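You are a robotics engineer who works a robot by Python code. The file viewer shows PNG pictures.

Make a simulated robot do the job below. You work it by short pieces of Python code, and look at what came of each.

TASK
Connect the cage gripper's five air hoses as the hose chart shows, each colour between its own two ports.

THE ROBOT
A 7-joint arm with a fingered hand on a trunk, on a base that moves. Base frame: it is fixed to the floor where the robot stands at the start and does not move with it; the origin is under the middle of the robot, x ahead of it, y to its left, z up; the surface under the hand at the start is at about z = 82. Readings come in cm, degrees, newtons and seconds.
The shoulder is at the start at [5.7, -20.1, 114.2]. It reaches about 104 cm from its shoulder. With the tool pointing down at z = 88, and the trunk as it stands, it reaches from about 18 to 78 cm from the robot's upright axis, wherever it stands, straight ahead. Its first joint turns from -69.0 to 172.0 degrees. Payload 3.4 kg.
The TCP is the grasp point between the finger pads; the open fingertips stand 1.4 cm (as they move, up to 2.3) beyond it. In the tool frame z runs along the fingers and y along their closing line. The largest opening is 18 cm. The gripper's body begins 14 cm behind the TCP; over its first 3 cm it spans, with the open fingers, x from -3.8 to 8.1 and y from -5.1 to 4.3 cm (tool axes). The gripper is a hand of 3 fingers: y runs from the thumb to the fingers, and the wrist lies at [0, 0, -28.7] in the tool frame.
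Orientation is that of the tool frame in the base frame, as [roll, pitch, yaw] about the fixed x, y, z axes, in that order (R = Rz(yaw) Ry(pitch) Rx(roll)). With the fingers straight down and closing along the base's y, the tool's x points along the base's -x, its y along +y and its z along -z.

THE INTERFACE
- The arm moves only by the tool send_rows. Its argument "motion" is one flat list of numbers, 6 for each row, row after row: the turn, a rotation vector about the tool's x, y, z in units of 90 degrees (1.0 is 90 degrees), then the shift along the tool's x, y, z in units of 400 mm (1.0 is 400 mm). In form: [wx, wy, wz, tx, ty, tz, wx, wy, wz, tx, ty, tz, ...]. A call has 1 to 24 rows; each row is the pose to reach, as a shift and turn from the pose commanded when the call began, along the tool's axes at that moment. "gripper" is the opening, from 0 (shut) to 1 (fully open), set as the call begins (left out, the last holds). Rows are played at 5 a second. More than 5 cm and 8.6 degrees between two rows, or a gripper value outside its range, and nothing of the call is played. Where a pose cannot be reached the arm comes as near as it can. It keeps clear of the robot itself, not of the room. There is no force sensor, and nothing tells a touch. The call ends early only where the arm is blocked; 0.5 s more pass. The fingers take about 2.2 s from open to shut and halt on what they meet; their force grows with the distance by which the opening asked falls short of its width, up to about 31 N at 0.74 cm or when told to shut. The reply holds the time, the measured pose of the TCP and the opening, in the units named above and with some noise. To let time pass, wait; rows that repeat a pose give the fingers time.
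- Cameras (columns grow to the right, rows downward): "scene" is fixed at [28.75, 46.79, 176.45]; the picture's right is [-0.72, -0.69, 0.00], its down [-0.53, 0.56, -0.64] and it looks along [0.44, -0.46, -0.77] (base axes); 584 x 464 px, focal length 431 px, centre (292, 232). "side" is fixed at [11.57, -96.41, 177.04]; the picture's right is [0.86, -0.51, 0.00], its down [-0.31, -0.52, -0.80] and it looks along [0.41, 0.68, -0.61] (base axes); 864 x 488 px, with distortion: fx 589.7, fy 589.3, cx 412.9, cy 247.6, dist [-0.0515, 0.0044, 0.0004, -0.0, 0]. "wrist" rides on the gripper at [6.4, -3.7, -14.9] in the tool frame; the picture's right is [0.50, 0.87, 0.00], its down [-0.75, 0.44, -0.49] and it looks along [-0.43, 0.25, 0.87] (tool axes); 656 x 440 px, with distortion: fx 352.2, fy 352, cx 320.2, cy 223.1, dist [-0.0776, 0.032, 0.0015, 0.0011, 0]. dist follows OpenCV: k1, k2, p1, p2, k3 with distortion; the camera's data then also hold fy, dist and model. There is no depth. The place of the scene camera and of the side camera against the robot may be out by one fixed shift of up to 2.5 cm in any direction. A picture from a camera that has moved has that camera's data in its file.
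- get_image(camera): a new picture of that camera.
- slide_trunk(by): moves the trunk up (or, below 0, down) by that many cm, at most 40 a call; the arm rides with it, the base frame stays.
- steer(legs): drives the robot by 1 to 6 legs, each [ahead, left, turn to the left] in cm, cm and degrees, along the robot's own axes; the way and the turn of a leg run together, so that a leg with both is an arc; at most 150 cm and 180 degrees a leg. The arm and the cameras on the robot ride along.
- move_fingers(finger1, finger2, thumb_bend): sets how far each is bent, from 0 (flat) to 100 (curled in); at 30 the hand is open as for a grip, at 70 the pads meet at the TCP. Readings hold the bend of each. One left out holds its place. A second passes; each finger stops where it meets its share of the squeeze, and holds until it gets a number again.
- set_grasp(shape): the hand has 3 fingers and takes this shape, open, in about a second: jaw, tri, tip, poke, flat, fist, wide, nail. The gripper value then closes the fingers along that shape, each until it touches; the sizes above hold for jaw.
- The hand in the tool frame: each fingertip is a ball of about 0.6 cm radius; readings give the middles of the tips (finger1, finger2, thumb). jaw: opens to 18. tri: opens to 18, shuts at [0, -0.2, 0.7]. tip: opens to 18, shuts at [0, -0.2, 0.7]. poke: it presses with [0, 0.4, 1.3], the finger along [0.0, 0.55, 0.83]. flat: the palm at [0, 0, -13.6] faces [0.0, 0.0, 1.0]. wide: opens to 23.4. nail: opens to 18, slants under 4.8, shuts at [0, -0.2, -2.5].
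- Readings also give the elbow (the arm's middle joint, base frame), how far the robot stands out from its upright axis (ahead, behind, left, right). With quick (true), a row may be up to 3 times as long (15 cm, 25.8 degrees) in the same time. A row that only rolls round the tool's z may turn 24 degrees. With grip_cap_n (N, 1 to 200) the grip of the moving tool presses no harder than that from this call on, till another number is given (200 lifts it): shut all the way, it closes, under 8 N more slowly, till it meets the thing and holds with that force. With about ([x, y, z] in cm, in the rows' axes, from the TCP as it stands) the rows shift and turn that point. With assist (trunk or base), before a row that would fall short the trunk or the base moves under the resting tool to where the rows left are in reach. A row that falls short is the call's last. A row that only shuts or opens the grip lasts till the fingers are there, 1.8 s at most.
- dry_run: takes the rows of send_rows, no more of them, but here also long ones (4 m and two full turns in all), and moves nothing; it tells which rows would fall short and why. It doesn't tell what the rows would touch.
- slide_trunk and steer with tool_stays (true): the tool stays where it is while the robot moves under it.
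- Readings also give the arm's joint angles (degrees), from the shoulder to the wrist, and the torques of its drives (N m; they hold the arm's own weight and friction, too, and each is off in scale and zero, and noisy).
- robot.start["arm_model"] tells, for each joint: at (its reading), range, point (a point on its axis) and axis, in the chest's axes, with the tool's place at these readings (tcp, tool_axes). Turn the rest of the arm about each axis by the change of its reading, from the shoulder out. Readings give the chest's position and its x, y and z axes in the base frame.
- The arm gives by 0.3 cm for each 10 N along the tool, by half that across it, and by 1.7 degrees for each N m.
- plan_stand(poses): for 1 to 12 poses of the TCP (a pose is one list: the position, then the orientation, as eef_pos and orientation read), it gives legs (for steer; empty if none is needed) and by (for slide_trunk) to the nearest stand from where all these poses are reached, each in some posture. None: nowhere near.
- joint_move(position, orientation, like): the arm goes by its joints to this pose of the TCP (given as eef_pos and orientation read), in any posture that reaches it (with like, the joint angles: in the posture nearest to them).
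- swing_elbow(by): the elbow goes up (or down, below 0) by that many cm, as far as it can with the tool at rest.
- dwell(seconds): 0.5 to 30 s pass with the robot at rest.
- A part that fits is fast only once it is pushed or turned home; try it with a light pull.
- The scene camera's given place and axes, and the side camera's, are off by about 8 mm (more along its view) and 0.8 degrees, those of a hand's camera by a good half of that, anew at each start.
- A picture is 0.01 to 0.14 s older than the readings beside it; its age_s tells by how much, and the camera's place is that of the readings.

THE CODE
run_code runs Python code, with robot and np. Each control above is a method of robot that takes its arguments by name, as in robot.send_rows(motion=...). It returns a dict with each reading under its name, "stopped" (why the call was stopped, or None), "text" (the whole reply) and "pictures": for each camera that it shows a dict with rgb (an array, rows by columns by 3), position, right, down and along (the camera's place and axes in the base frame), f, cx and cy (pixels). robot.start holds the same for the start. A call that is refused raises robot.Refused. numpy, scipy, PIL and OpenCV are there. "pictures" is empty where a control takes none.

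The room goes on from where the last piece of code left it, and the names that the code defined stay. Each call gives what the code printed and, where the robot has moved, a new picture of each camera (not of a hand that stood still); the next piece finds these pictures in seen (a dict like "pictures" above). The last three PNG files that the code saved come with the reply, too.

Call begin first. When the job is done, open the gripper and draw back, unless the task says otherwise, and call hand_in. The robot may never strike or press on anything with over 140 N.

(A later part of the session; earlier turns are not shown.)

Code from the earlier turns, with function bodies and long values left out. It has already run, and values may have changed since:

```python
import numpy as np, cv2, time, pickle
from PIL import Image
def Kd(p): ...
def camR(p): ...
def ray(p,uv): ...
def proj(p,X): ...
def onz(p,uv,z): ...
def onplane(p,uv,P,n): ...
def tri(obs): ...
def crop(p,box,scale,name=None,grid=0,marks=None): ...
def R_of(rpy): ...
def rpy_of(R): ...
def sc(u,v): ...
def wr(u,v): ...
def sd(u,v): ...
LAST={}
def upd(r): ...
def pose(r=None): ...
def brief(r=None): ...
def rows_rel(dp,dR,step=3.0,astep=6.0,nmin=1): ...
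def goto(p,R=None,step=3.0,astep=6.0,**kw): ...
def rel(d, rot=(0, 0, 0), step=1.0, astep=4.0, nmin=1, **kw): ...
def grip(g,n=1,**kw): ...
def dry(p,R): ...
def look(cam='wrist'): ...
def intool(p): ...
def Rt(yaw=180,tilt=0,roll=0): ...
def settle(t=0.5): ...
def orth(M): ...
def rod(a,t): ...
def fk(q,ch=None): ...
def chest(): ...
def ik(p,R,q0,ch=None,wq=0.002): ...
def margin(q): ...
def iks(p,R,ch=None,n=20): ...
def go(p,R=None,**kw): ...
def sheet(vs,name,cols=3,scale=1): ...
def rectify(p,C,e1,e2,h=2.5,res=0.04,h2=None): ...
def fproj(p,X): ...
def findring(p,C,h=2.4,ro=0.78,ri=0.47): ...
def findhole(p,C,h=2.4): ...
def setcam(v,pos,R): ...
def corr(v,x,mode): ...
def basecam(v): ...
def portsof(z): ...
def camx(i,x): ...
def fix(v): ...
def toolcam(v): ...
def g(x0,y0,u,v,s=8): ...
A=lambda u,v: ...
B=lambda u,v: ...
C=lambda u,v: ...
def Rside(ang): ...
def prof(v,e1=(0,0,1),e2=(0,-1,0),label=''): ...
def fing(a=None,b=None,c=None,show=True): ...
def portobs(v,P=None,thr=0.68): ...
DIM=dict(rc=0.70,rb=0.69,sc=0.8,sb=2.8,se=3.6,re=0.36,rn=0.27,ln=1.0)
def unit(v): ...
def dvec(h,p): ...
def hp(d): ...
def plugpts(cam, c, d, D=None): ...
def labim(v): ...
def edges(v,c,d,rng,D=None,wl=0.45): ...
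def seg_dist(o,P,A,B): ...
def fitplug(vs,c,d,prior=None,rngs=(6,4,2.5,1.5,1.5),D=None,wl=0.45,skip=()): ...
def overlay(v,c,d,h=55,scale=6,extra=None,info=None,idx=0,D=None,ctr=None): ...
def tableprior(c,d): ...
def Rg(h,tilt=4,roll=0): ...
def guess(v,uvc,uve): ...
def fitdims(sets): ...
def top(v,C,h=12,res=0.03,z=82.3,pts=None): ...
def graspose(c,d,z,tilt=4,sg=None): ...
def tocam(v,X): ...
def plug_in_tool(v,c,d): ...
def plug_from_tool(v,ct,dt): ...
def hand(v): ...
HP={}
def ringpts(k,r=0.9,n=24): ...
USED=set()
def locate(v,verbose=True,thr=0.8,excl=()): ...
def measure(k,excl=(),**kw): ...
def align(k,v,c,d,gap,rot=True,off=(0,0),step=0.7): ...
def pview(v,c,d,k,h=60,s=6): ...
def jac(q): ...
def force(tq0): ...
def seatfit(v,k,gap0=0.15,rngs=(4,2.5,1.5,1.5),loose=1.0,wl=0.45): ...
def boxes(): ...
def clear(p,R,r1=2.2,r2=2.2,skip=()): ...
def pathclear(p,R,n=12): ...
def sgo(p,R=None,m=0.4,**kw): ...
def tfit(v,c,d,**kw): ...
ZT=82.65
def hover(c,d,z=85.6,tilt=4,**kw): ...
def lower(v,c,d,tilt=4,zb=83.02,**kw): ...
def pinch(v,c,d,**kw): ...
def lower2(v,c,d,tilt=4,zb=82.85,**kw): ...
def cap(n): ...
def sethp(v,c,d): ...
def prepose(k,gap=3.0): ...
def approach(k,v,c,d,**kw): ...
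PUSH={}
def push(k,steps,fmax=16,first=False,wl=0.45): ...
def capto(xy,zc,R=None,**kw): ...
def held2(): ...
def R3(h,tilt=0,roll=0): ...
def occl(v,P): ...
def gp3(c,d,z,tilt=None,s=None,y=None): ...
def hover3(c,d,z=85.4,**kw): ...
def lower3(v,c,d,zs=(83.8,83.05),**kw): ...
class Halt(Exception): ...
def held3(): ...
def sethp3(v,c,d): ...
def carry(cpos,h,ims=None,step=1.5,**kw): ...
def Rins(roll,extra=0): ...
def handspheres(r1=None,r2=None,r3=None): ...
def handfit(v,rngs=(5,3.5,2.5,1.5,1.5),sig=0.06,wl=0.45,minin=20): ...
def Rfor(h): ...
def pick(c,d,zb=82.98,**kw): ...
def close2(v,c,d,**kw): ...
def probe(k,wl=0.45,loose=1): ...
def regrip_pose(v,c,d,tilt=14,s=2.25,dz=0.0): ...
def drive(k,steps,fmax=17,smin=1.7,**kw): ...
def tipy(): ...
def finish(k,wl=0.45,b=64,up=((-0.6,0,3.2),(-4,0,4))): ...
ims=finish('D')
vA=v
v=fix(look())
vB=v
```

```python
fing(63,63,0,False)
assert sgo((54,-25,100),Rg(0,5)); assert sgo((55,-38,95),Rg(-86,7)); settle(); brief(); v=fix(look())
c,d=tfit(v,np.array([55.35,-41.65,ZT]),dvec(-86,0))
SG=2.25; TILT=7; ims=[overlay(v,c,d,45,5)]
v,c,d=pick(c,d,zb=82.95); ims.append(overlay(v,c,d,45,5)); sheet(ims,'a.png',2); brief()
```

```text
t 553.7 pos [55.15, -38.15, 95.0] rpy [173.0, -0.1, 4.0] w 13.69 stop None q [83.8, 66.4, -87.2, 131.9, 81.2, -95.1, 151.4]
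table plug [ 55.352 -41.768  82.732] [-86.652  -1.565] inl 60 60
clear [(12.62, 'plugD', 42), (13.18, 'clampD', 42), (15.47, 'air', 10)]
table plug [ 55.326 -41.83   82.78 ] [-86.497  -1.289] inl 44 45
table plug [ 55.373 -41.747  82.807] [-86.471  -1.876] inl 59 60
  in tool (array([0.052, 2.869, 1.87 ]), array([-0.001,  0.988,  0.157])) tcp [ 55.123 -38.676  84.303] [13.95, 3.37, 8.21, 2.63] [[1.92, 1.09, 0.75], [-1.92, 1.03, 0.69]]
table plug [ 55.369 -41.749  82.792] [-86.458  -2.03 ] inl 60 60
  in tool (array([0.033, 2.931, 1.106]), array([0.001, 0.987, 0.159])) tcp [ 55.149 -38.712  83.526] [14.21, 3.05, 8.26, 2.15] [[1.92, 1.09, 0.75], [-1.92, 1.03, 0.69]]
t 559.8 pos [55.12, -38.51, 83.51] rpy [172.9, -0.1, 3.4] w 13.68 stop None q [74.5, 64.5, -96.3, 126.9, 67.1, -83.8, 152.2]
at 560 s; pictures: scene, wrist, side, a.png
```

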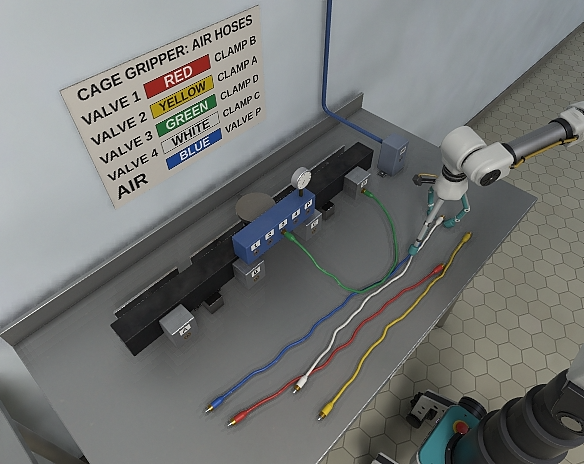

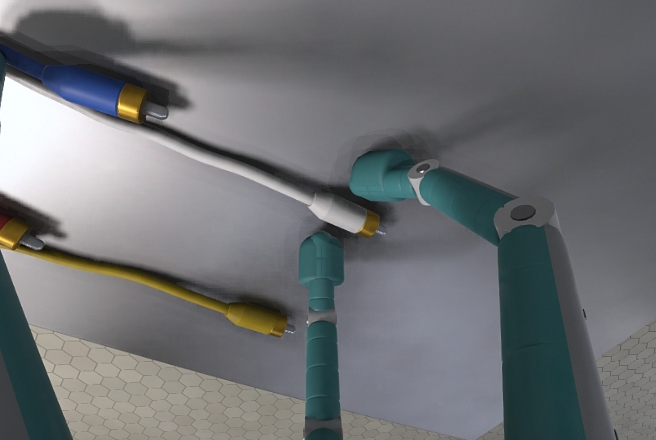

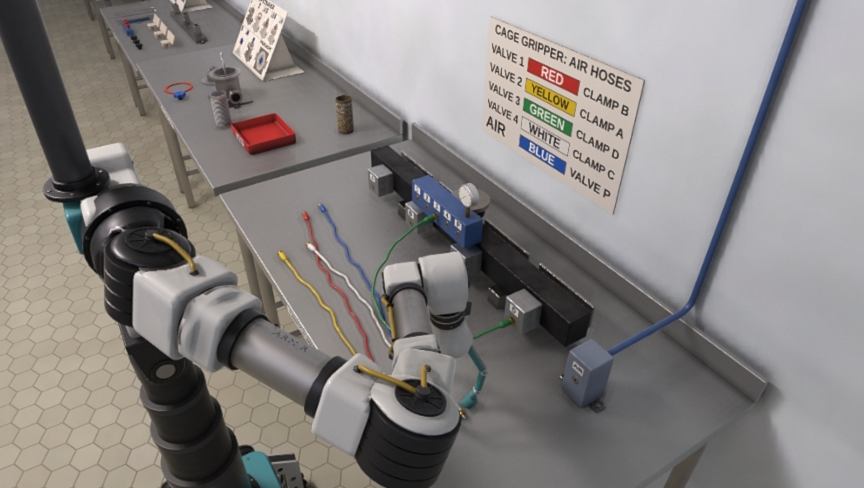

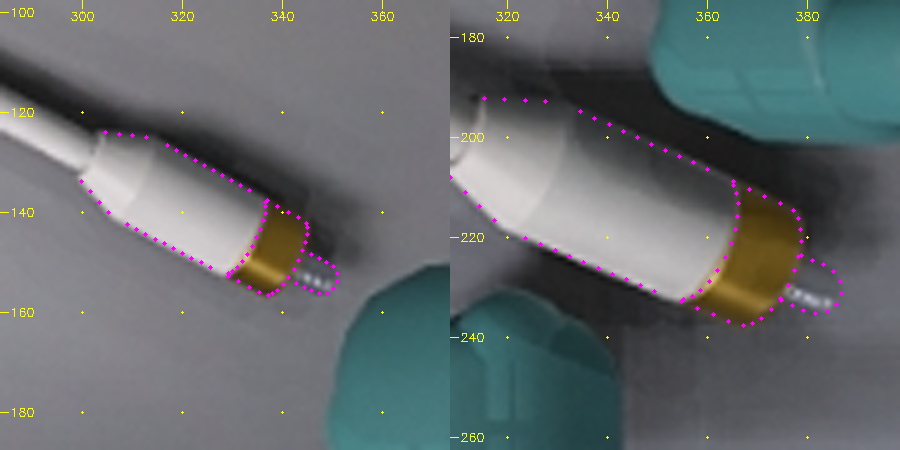

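```python
D0=dict(DIM)
def tune(v,c,d):
    best=[]
    for rb in (0.665,0.675,0.685,0.695,0.705):
        DIM.update(rb=rb,re=0.38+rb-0.675)
        c2,d2,info=fitplug([v],c,d,lambda c,d:np.array([(c[2]-82.68)/1.0,d[2]/0.2]),skip=('nip',),rngs=(2,1.5)); print(rb,np.round(c2,2),np.round(hp(d2),1)); best.append((abs((c2-1.5*d2)[2]-82.68),rb))
    rb=min(best)[1]; DIM.update(rb=rb,re=0.38+rb-0.675); print('rb',rb)
tune(v,c,d); ZT=82.68
def tableprior(c,d): return np.array([(c[2]-ZT)/0.06,d[2]/0.015])
c,d=tfit(v,c,d); print(plug_in_tool(v,c,d))
ims=[]
try:
    v,c,d=close2(v,c,d); ims.append(overlay(v,c,d,45,4)); h=hp(d)[0]
    carry(c+[0,0,0.6],h,ims,0.3); carry(c+[0,0,3],h,ims,0.6); carry([57,-40,89],-78,ims,1); carry([60,-34,91],-60,ims,1.2); carry([63,-28,92],-42,ims,1.2); carry([66,-22,92],-25,ims,1.2)
    carry([69,-15,90.5],-10,ims,1.2); carry([71,-10.5,88.5],0,ims,1); carry([72.8,-9.55,87.55],0,ims,1)
    settle(); v,c,d=measure('C'); ims.append(pview(v,c,d,'C',45,4))
except Halt as e: print('HALT',e)
sheet(ims,'a.png',4)
```

```text
0.665 [ 55.51 -41.48  83.14] [-88.5  -5.9]
0.675 [ 55.46 -41.56  83.04] [-88.1  -4.8]
0.685 [ 55.42 -41.64  82.93] [-87.6  -3.7]
0.695 [ 55.38 -41.72  82.82] [-87.2  -2.6]
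0.705 [ 55.34 -41.8   82.72] [-86.8  -1.5]
rb 0.705
table plug [ 55.326 -41.837  82.686] [-86.219  -0.453] inl 59 60
(array([-0.015,  3.002,  1.222]), array([0.005, 0.991, 0.132]))
(70, 70, None) [[1.06, 0.28, 0.93], [-1.03, 0.25, 0.94], [0.02, -13.78, -1.52]] [68.0, 68.0, 3.0] None
[[1.06, 0.28, 0.93], [-1.03, 0.25, 0.94]] [13.07, 2.5, 7.39, 2.37]
table plug [ 55.291 -41.597  82.685] [-86.037  -0.136] inl 36 36
  pinch in tool [-0.002  2.724  1.411] [0.007 0.992 0.129] pivot [-0.02   0.265  1.092] s 2.46
t 562.8 in hand c [0.01 2.67 1.42] piv [0.  1.1] yaw/tilt -0.2 7.7 | world [ 55.38 -41.77  83.19] hp [-86.3  -0.1] inl 34 34 tips [ 1.06  0.28  0.93 -1.03  0.25  0.94]
t 564.3 in hand c [0.01 2.68 1.38] piv [-0.   1.1] yaw/tilt -0.2 6.5 | world [ 55.23 -41.66  85.69] hp [-86.2   0.9] inl 34 34 tips [ 1.06  0.28  0.93 -1.03  0.25  0.94]
t 565.6 in hand c [0.02 2.69 1.32] piv [-0.    1.11] yaw/tilt -0.4 5.0 | world [ 56.85 -40.26  89.05] hp [-77.6   2. ] inl 37 38 tips [ 1.06  0.28  0.93 -1.03  0.25  0.94]
t 567.5 in hand c [0.07 2.67 1.23] piv [0.01 1.1 ] yaw/tilt -1.4 3.0 | world [ 60.25 -34.07  91.21] hp [-58.6   2. ] inl 36 37 tips [ 1.06  0.28  0.93 -1.03  0.25  0.94]
t 569.1 in hand c [0.08 2.67 1.23] piv [0.01 1.1 ] yaw/tilt -1.7 3.2 | world [ 63.1  -28.19  91.94] hp [-42.2  -0.3] inl 34 36 tips [ 1.06  0.28  0.93 -1.03  0.25  0.94]
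t 570.8 in hand c [0.09 2.68 1.29] piv [-0.    1.13] yaw/tilt -2.1 3.9 | world [ 65.96 -22.15  91.94] hp [-24.2  -0.9] inl 34 35 tips [ 1.06  0.28  0.93 -1.03  0.25  0.94]
t 572.5 in hand c [0.25 2.67 1.22] piv [0.03 1.12] yaw/tilt -5.4 2.5 | world [ 69.11 -14.87  90.76] hp [-6.9  1.8] inl 30 30 tips [ 1.06  0.28  0.93 -0.92  0.41  0.81]
HALT grip lost [[0.55, 0.3, 0.67], [-0.58, 0.26, 0.84], [0.02, -13.78, -1.52]]
at 577 s; pictures: scene, wrist, side, a.png
```

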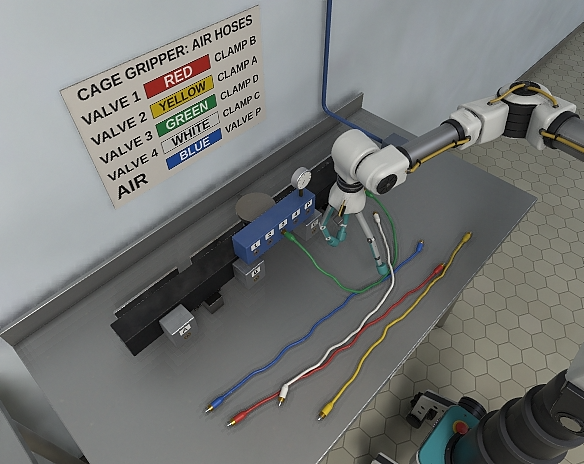

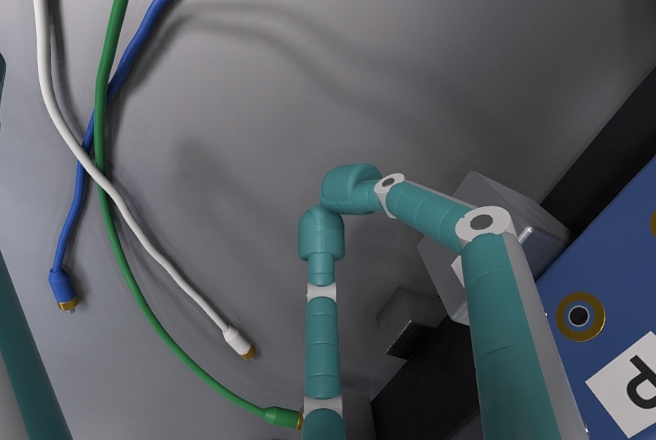

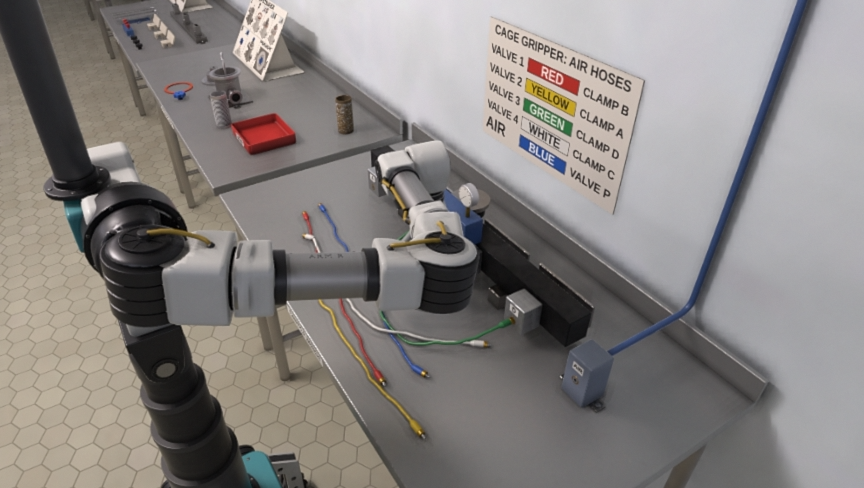

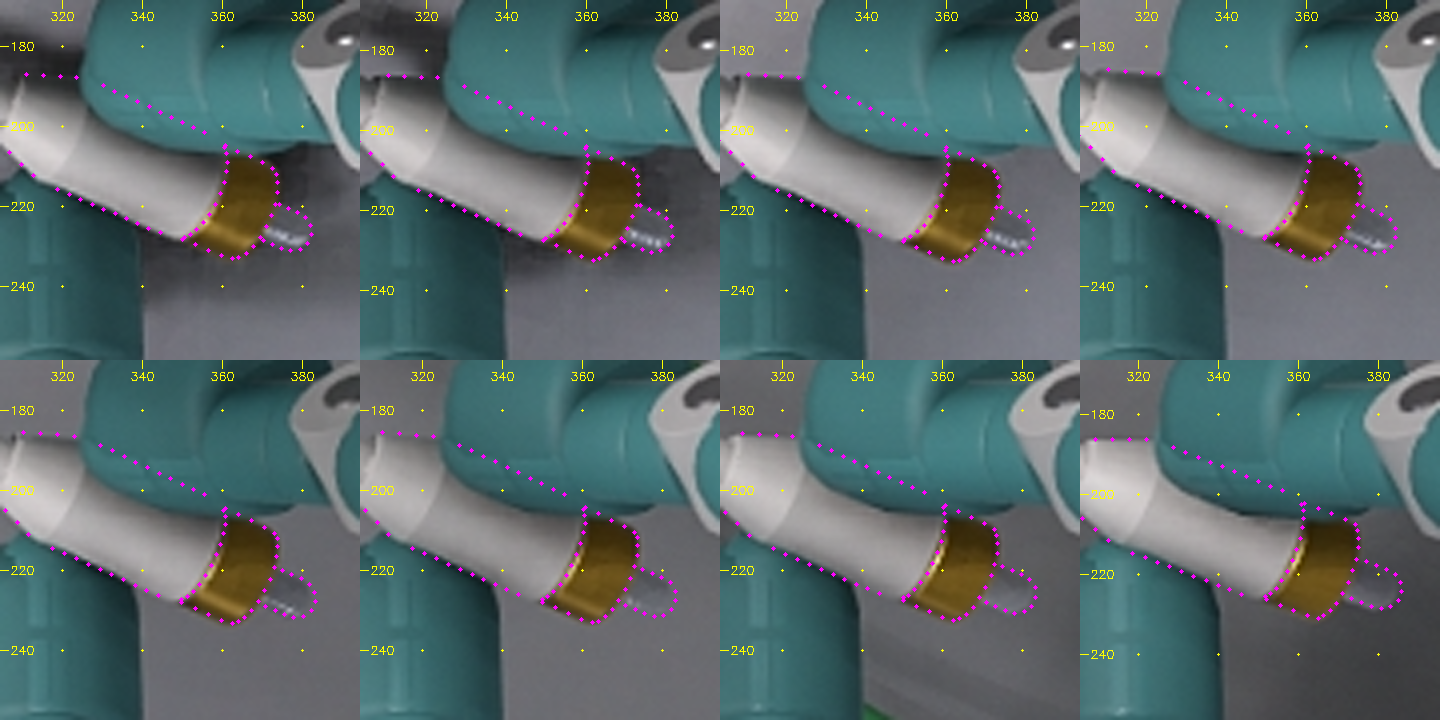

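```python
vl,cl,dl=HP['last']
rel([-3,0,4],step=1.5); fing(63,63,0,False); settle(); v=fix(look())
sheet([vl['rgb'],v['rgb']],'a.png',2)
Image.fromarray(top(v,[62,-22],14)).save('b.png')
```

```text
at 579 s; pictures: scene, wrist, side, a.png, b.png
```

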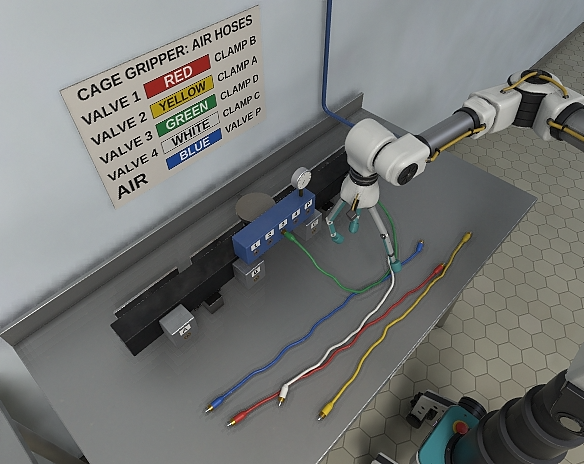

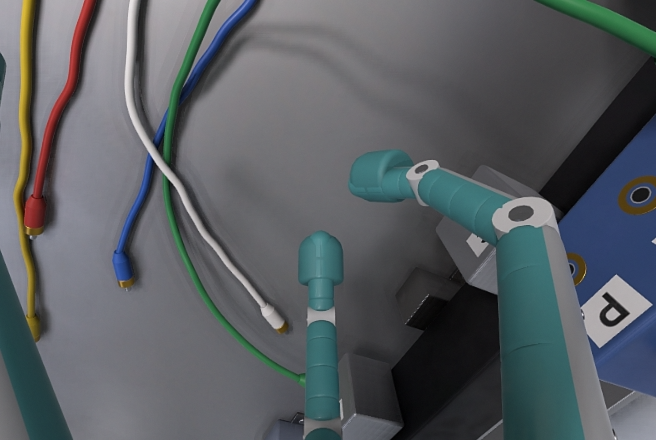

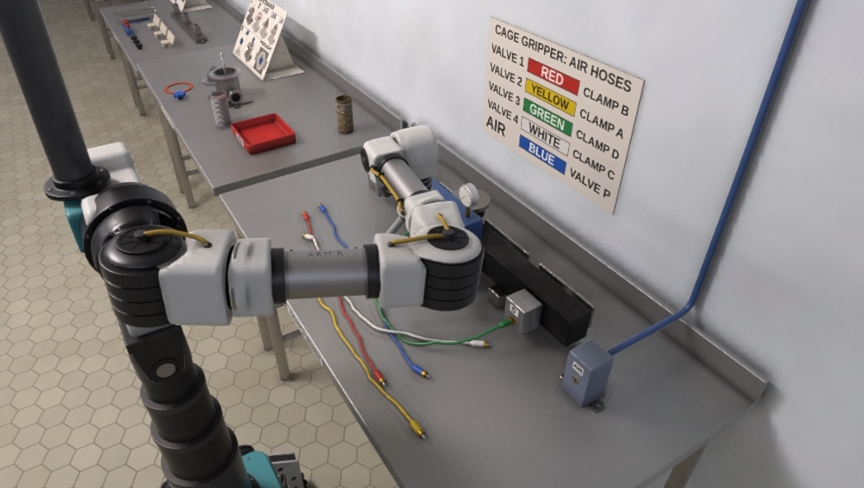

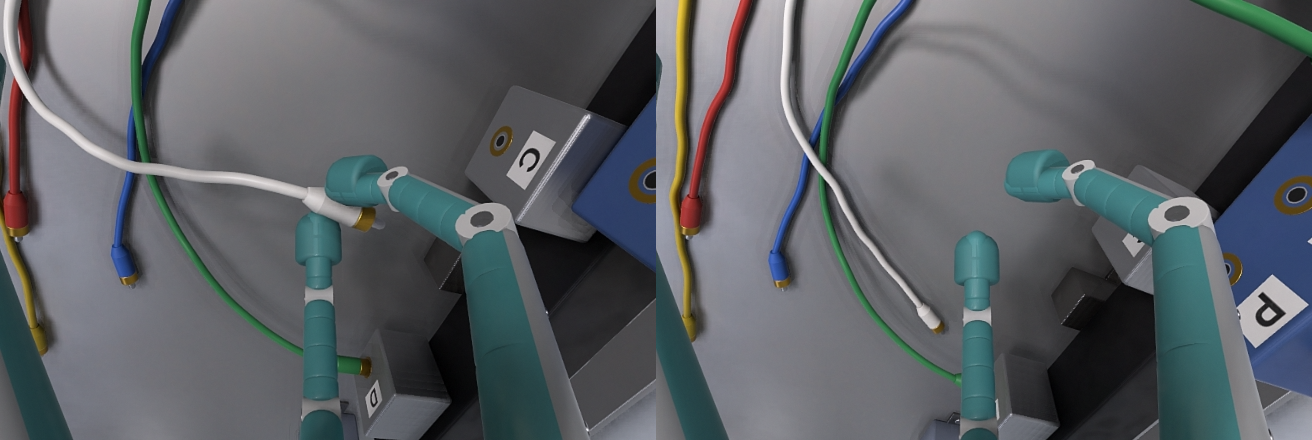

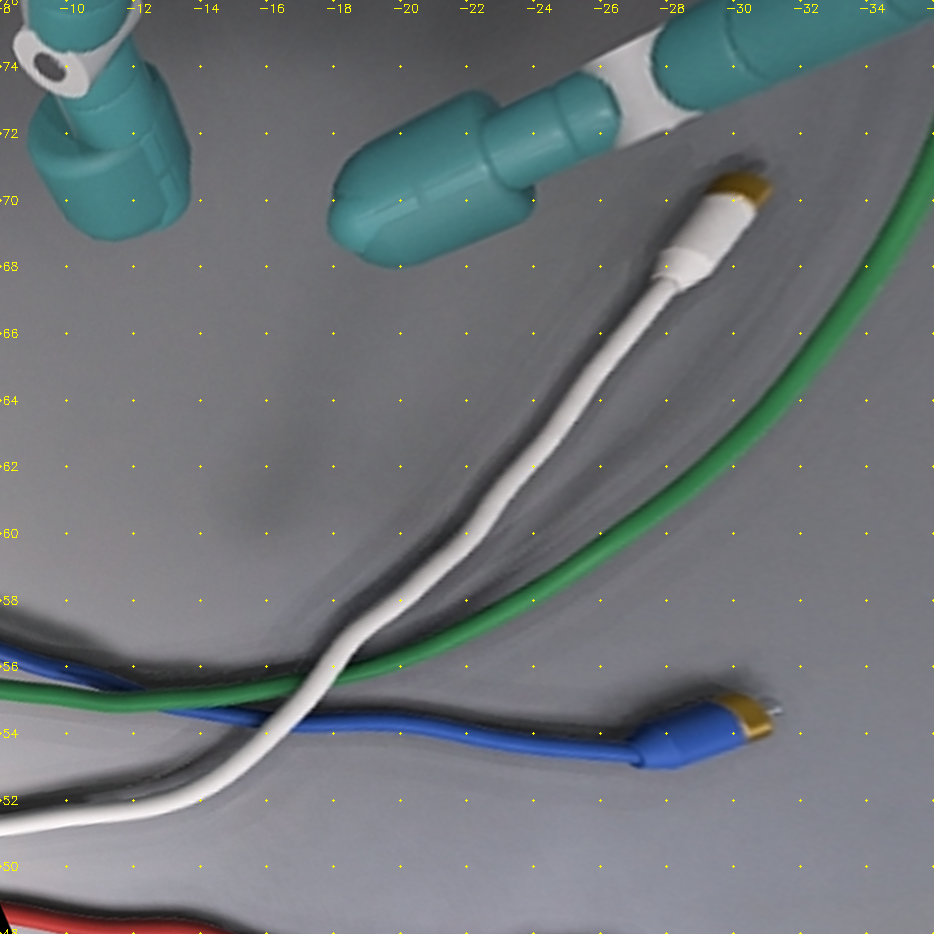

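```python
Rp=Rg(75,0); capt=np.array([.866*1.38,.5*1.38,0.75])
assert sgo((60,-24,93),Rp); fing(70,5,0); settle(1); print(LAST['fingertips'])
def capto(xy,zc,R=None,**kw):
    R=Rp if R is None else R
    p=np.array([xy[0],xy[1],zc])-R@capt; print(clear(p,R)[0],end=' ')
    return sgo(p,R,**kw)
capto((61.6,-25.2),86.5,step=2); settle(); v=fix(look())
Image.fromarray(top(v,[65,-24],10,pts=[((61.6,-25.2),1.0)])).save('a.png')
```

```text
(70, 5, 0) [[0.63, 0.25, 0.76], [-9.87, 5.71, -0.24], [0.02, -13.78, -1.52]] [70.0, 18.0, 3.0] None
[[0.63, 0.25, 0.76], [-11.46, 6.45, -1.05], [0.02, -13.78, -1.52]]
(3.27, 'clampD', 23)
at 587 s; pictures: scene, wrist, side, a.png
```

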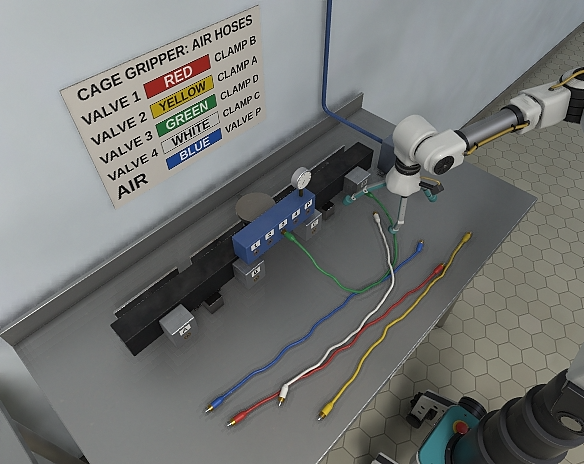

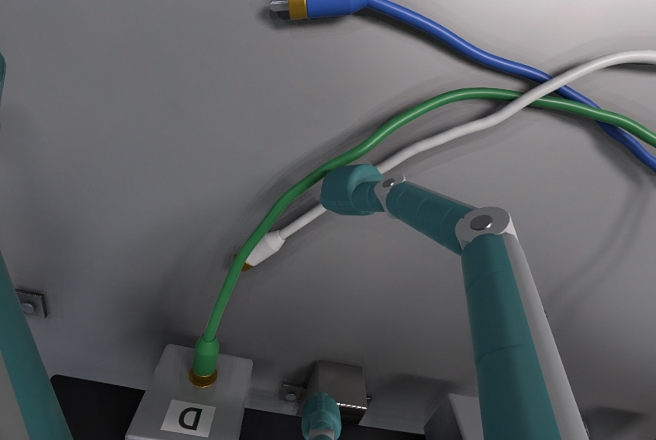

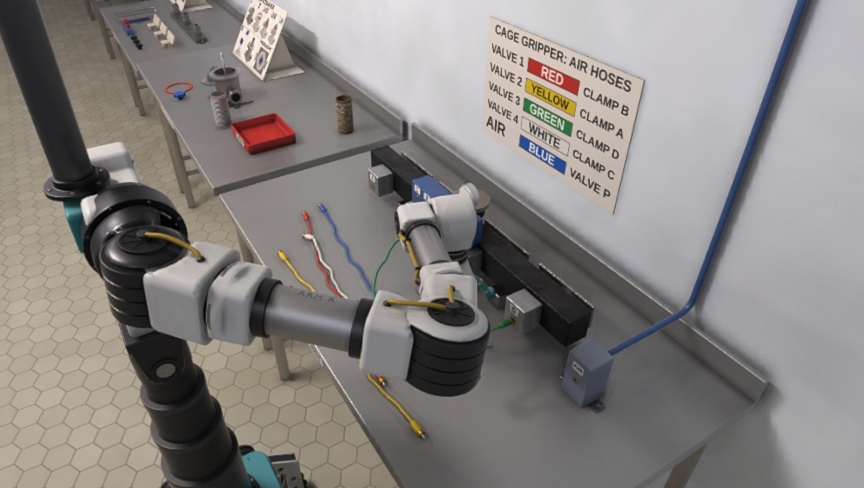

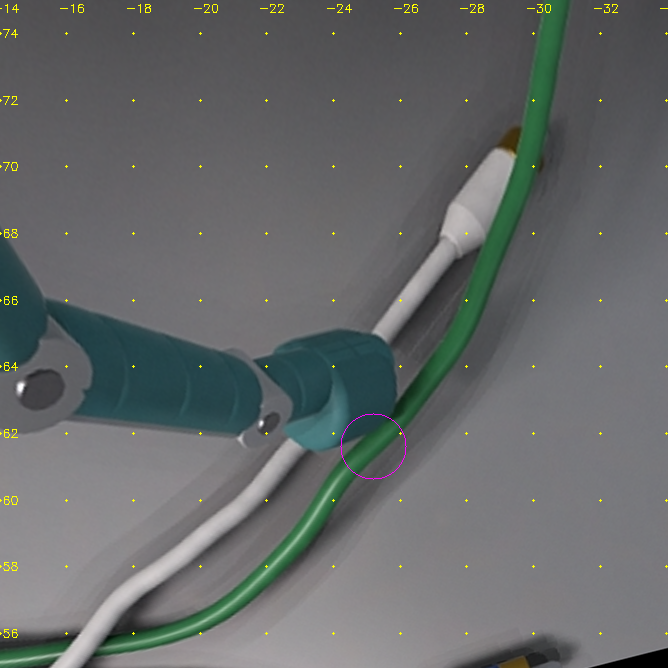

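```python
import inspect
from PIL import Image
v=fix(look())
Image.fromarray(v['rgb']).resize((1312,880)).save('w.png')
s=robot.get_image(camera='scene')['pictures']['scene']; Image.fromarray(s['rgb']).resize((1168,928)).save('s.png')
s=robot.get_image(camera='side')['pictures']['side']; Image.fromarray(s['rgb']).resize((1728,976)).save('d.png')
print(pose(), LAST['fingertips'])
```

```text
(array([ 62.67, -26.11,  87.21]), array([[-0.967,  0.255,  0.005],
       [ 0.255,  0.967, -0.001],
       [-0.005,  0.   , -1.   ]])) [[0.63, 0.25, 0.76], [-11.46, 6.45, -1.05], [0.02, -13.78, -1.52]]
at 587 s; pictures: w.png, s.png, d.png
```

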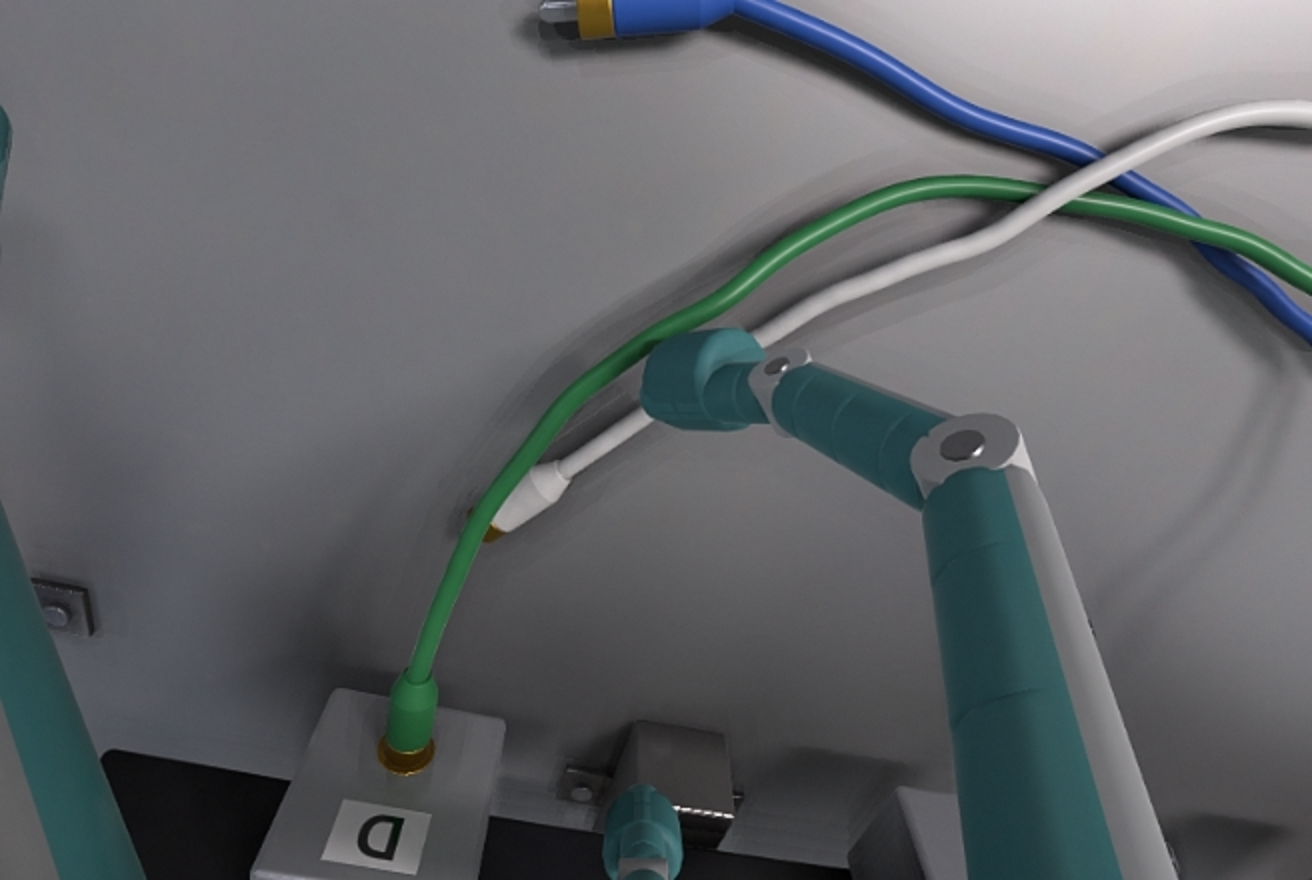

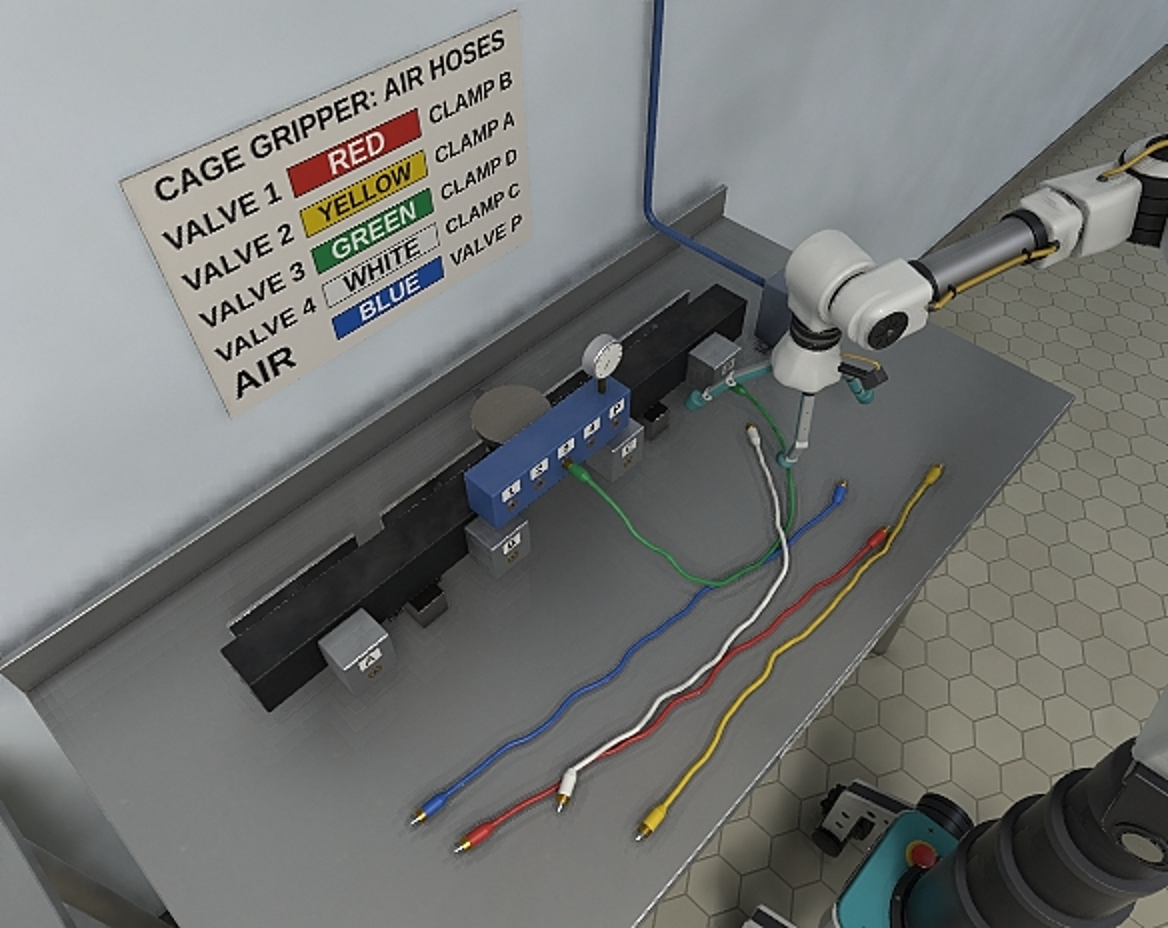

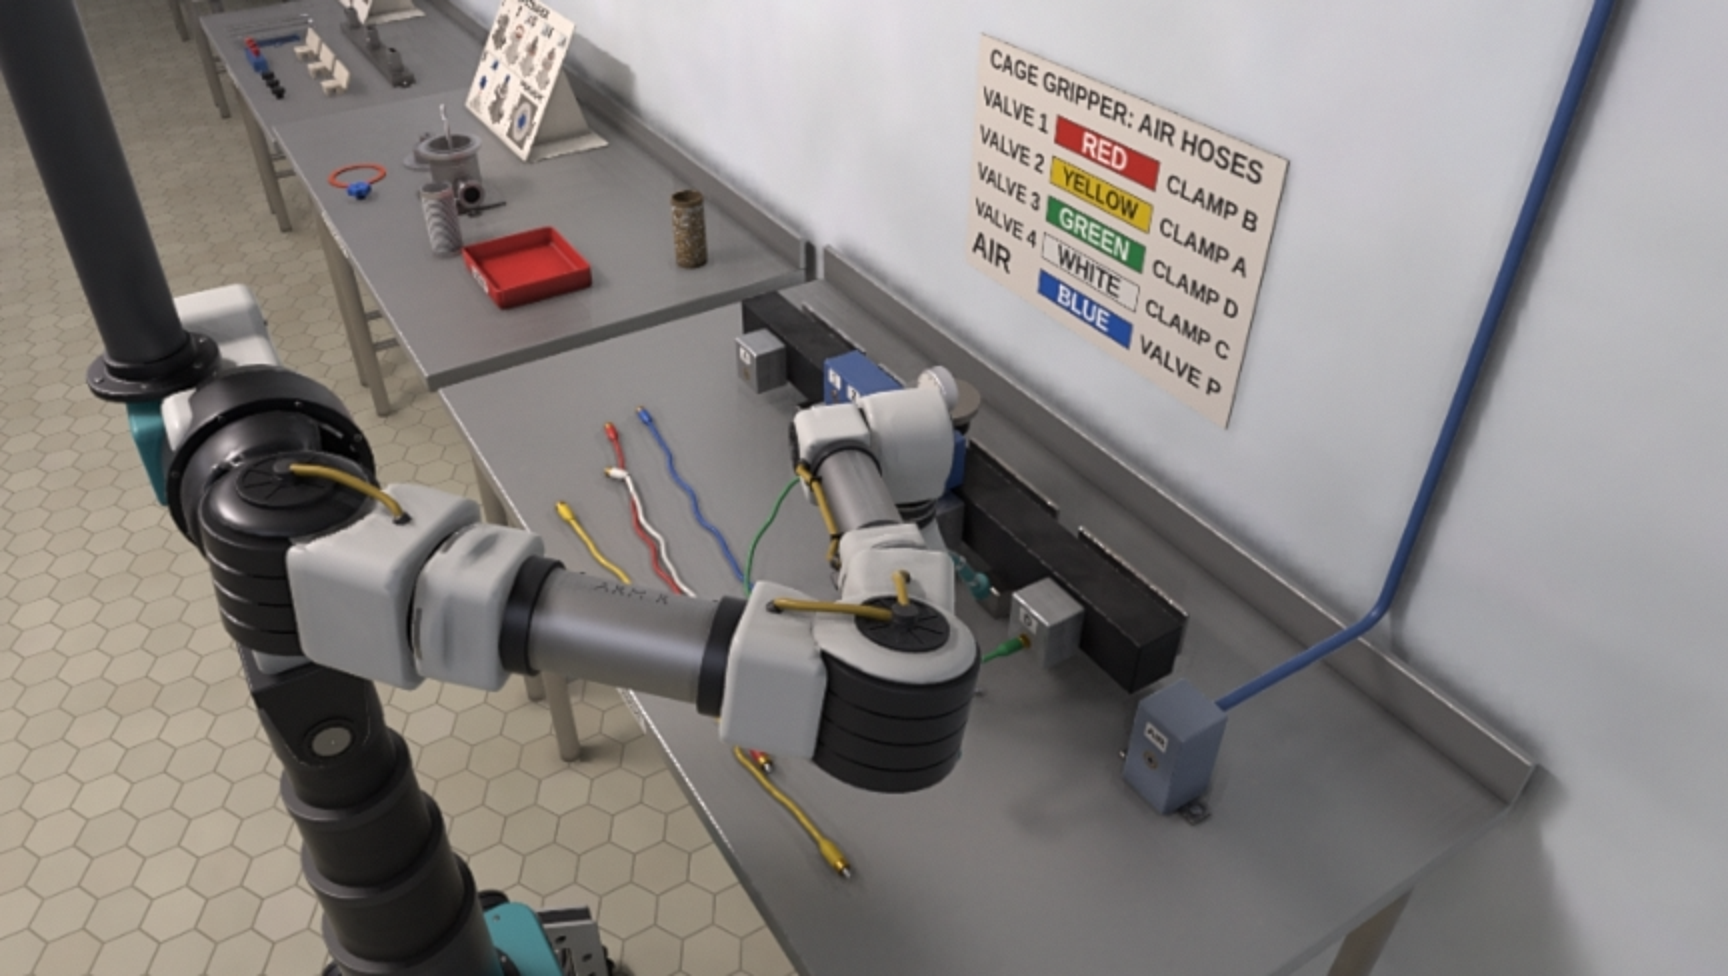

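```python
print(capt)
for uv in [(1050,200),(990,238),(900,268),(830,298),(770,335),(640,415),(600,445),(565,468)]:
    print('white',uv,onz(v,(uv[0]/2,uv[1]/2),82.3))
for z in (82.3,83.3,84.3):
  print(z,[np.round(onz(v,(uv[0]/2,uv[1]/2),z)[:2],1).tolist() for uv in [(960,187),(880,198),(800,240),(720,300),(650,338),(570,400),(500,490)]])
print(sc.keys())
s=robot.get_image(camera='scene')['pictures']['scene']
for z in (82.3,83.3,84.3,85.3):
  print(z,[np.round(onz(s,(uv[0]/2,uv[1]/2),z)[:2],1).tolist() for uv in [(770,552),(792,520),(791,480),(783,435),(760,405)]])
print([np.round(onz(s,(uv[0]/2,uv[1]/2),82.3)[:2],1).tolist() for uv in [(778,510),(770,480),(760,455),(752,430)]])
Image.fromarray(top(v,[64,-24],12,0.03)).save('t.png')
```

```text
[1.195 0.69  0.75 ]
white (1050, 200) [ 55.655 -16.488  82.3  ]
white (990, 238) [ 57.06  -17.599  82.3  ]
white (900, 268) [ 58.548 -19.692  82.3  ]
white (830, 298) [ 59.912 -21.282  82.3  ]
white (770, 335) [ 61.443 -22.564  82.3  ]
white (640, 415) [ 65.01  -25.568  82.3  ]
white (600, 445) [ 66.386 -26.521  82.3  ]
white (565, 468) [ 67.525 -27.422  82.3  ]
82.3 [[56.1, -19.1], [56.9, -21.0], [58.6, -22.7], [60.8, -24.3], [62.5, -26.0], [65.1, -27.8], [68.9, -29.3]]
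83.3 [[56.0, -19.5], [56.8, -21.4], [58.4, -23.0], [60.5, -24.5], [62.1, -26.1], [64.6, -27.8], [68.2, -29.3]]
84.3 [[56.0, -20.0], [56.8, -21.8], [58.2, -23.3], [60.2, -24.7], [61.7, -26.2], [64.1, -27.8], [67.5, -29.2]]
Traceback (most recent call last):
  File "code75", line 6, in <module>
    print(sc.keys())
          ^^^^^^^
AttributeError: 'function' object has no attribute 'keys'
at 587 s; pictures: none, as the robot has not moved
```

```python
ims=[]
capto((62.0,-24.6),86.0); capto((62.0,-24.6),84.2,step=0.8); settle(); ims.append(look()['rgb'])
capto((62.0,-24.6),83.25,step=0.5); settle(); ims.append(look()['rgb']); print(LAST['fingertips'][0],LAST['joint torques'])
capto((63.2,-22.4),83.25,step=0.7); settle(); ims.append(look()['rgb']); print(LAST['fingertips'][0],LAST['joint torques'])
sheet(ims,'a.png',2)
```

```text
(3.76, 'clampD', 23) (3.76, 'clampD', 23) (3.76, 'clampD', 23) [0.63, 0.25, 0.76] [19.59, 1.1, 9.28, 1.79, -0.89, -0.02, -0.08]
(2.64, 'beam', 24) [0.63, 0.25, 0.76] [19.92, 1.36, 9.12, 1.55, -0.9, 0.03, -0.1]
at 593 s; pictures: scene, wrist, side, a.png
```

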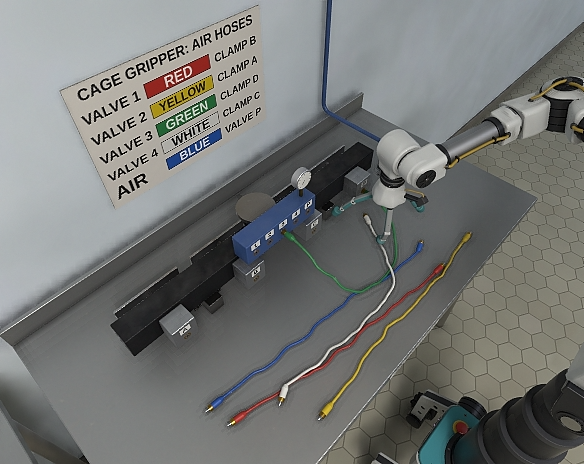

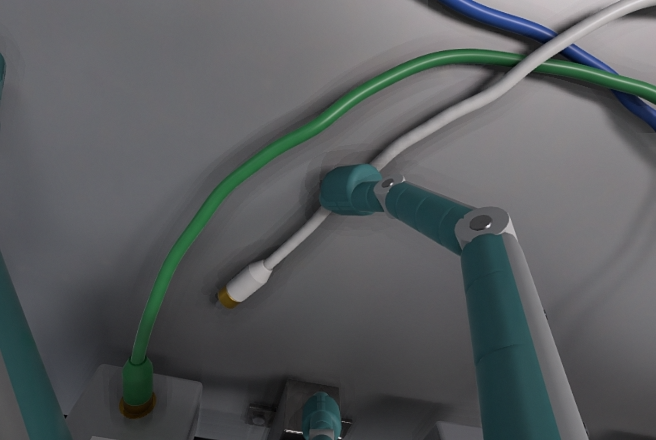

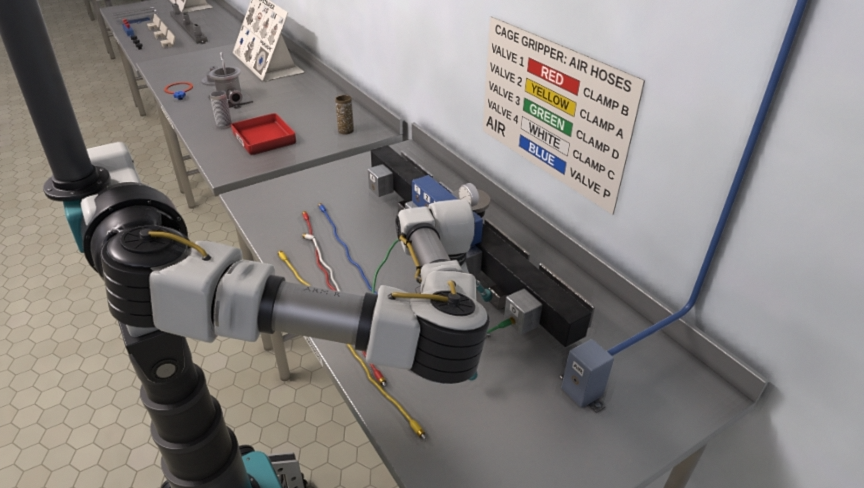

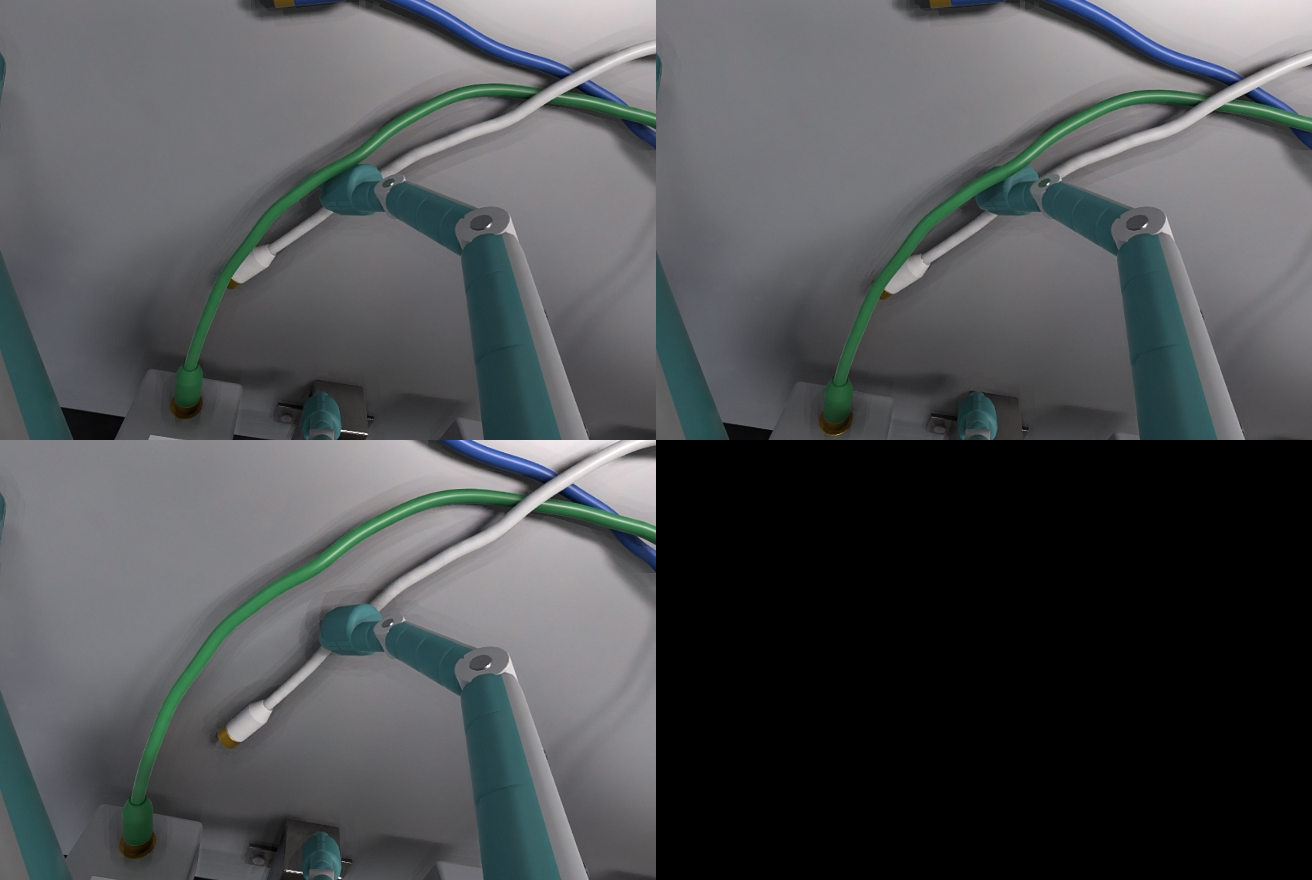

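```python
print(boxes())
t,R=pose(); print(t+R@np.array(LAST['fingertips'][2]))
```

```text
{'clampA': ([np.float64(75.97294734219795), np.float64(29.055845326075904), np.float64(85.61472663657771)], [np.float64(81.97294734219795), np.float64(35.055845326075904), np.float64(92.01472663657772)]), 'clampB': ([np.float64(75.93029385523236), np.float64(8.253639196501393), np.float64(85.61472663657771)], [np.float64(81.93029385523236), np.float64(14.253639196501393), np.float64(92.01472663657772)]), 'clampC': ([np.float64(75.88764036826679), np.float64(-12.548566933073122), np.float64(85.61472663657771)], [np.float64(81.88764036826679), np.float64(-6.548566933073122), np.float64(92.01472663657772)]), 'clampD': ([np.float64(75.8449868813012), np.float64(-33.35077306264763), np.float64(85.61472663657771)], [np.float64(81.8449868813012), np.float64(-27.350773062647637), np.float64(92.01472663657772)]), 'air': ([np.float64(75.80767319725956), np.float64(-52.15710646994973), 82], [np.float64(81.80767319725956), np.float64(-46.15710646994973), np.float64(93.03757752091391)]), 'valve': ([np.float64(76.907312587575), np.float64(-10.646402633598145), np.float64(93.12723855453117)], [np.float64(82.907312587575), np.float64(12.353597366401855), np.float64(99.52723855453118)]), 'gauge': ([78, -10.8, 99.5], [82, -5.2, 108]), 'beam': ([81.3, -42, 82], [90, 44, 93]), 'wall': ([100, -200, 0], [120, 200, 300]), 'plug3': ([np.float64(73.30731258757501), np.float64(0.23359736640185502), np.float64(94.90723855453118)], [np.float64(76.907312587575), np.float64(1.473597366401855), np.float64(96.14723855453119)]), 'plugD': ([np.float64(72.2449868813012), np.float64(-30.970773062647638), np.float64(86.89472663657772)], [np.float64(75.8449868813012), np.float64(-29.730773062647636), np.float64(88.13472663657772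)])}
[ 60.584 -36.84   85.582]
at 593 s; pictures: none, as the robot has not moved
```

```python
fing(None,24,None)
ims=[]
capto((63.9,-20.4),83.25,R=Rg(68,0),step=0.7); settle(); ims.append(look()['rgb'])
capto((64.4,-18.4),83.25,R=Rg(62,0),step=0.7); settle(); ims.append(look()['rgb']); print(LAST['fingertips'],LAST['joint torques'])
capto((64.2,-19.4),83.25,R=Rg(62,0),step=0.7); capto((64.2,-19.4),88,R=Rg(62,0),step=1.5); settle(); v=fix(look()); ims.append(v['rgb'])
sheet(ims,'a.png',2)
Image.fromarray(top(v,[66,-18],14,0.035)).save('t.png')
```

```text
(None, 24, None) [[0.63, 0.25, 0.76], [-9.21, 5.24, 0.31], [0.02, -13.78, -1.52]] [70.0, 24.0, 3.0] None
(4.26, 'beam', 24) (3.78, 'beam', 24) [[0.51, 0.32, 0.75], [-9.21, 5.24, 0.31], [0.02, -13.78, -1.52]] [20.65, 1.01, 9.36, 1.45, -0.86, 0.06, -0.13]
(3.98, 'beam', 24) (3.98, 'beam', 24)
at 600 s; pictures: scene, wrist, side, a.png, t.png
```

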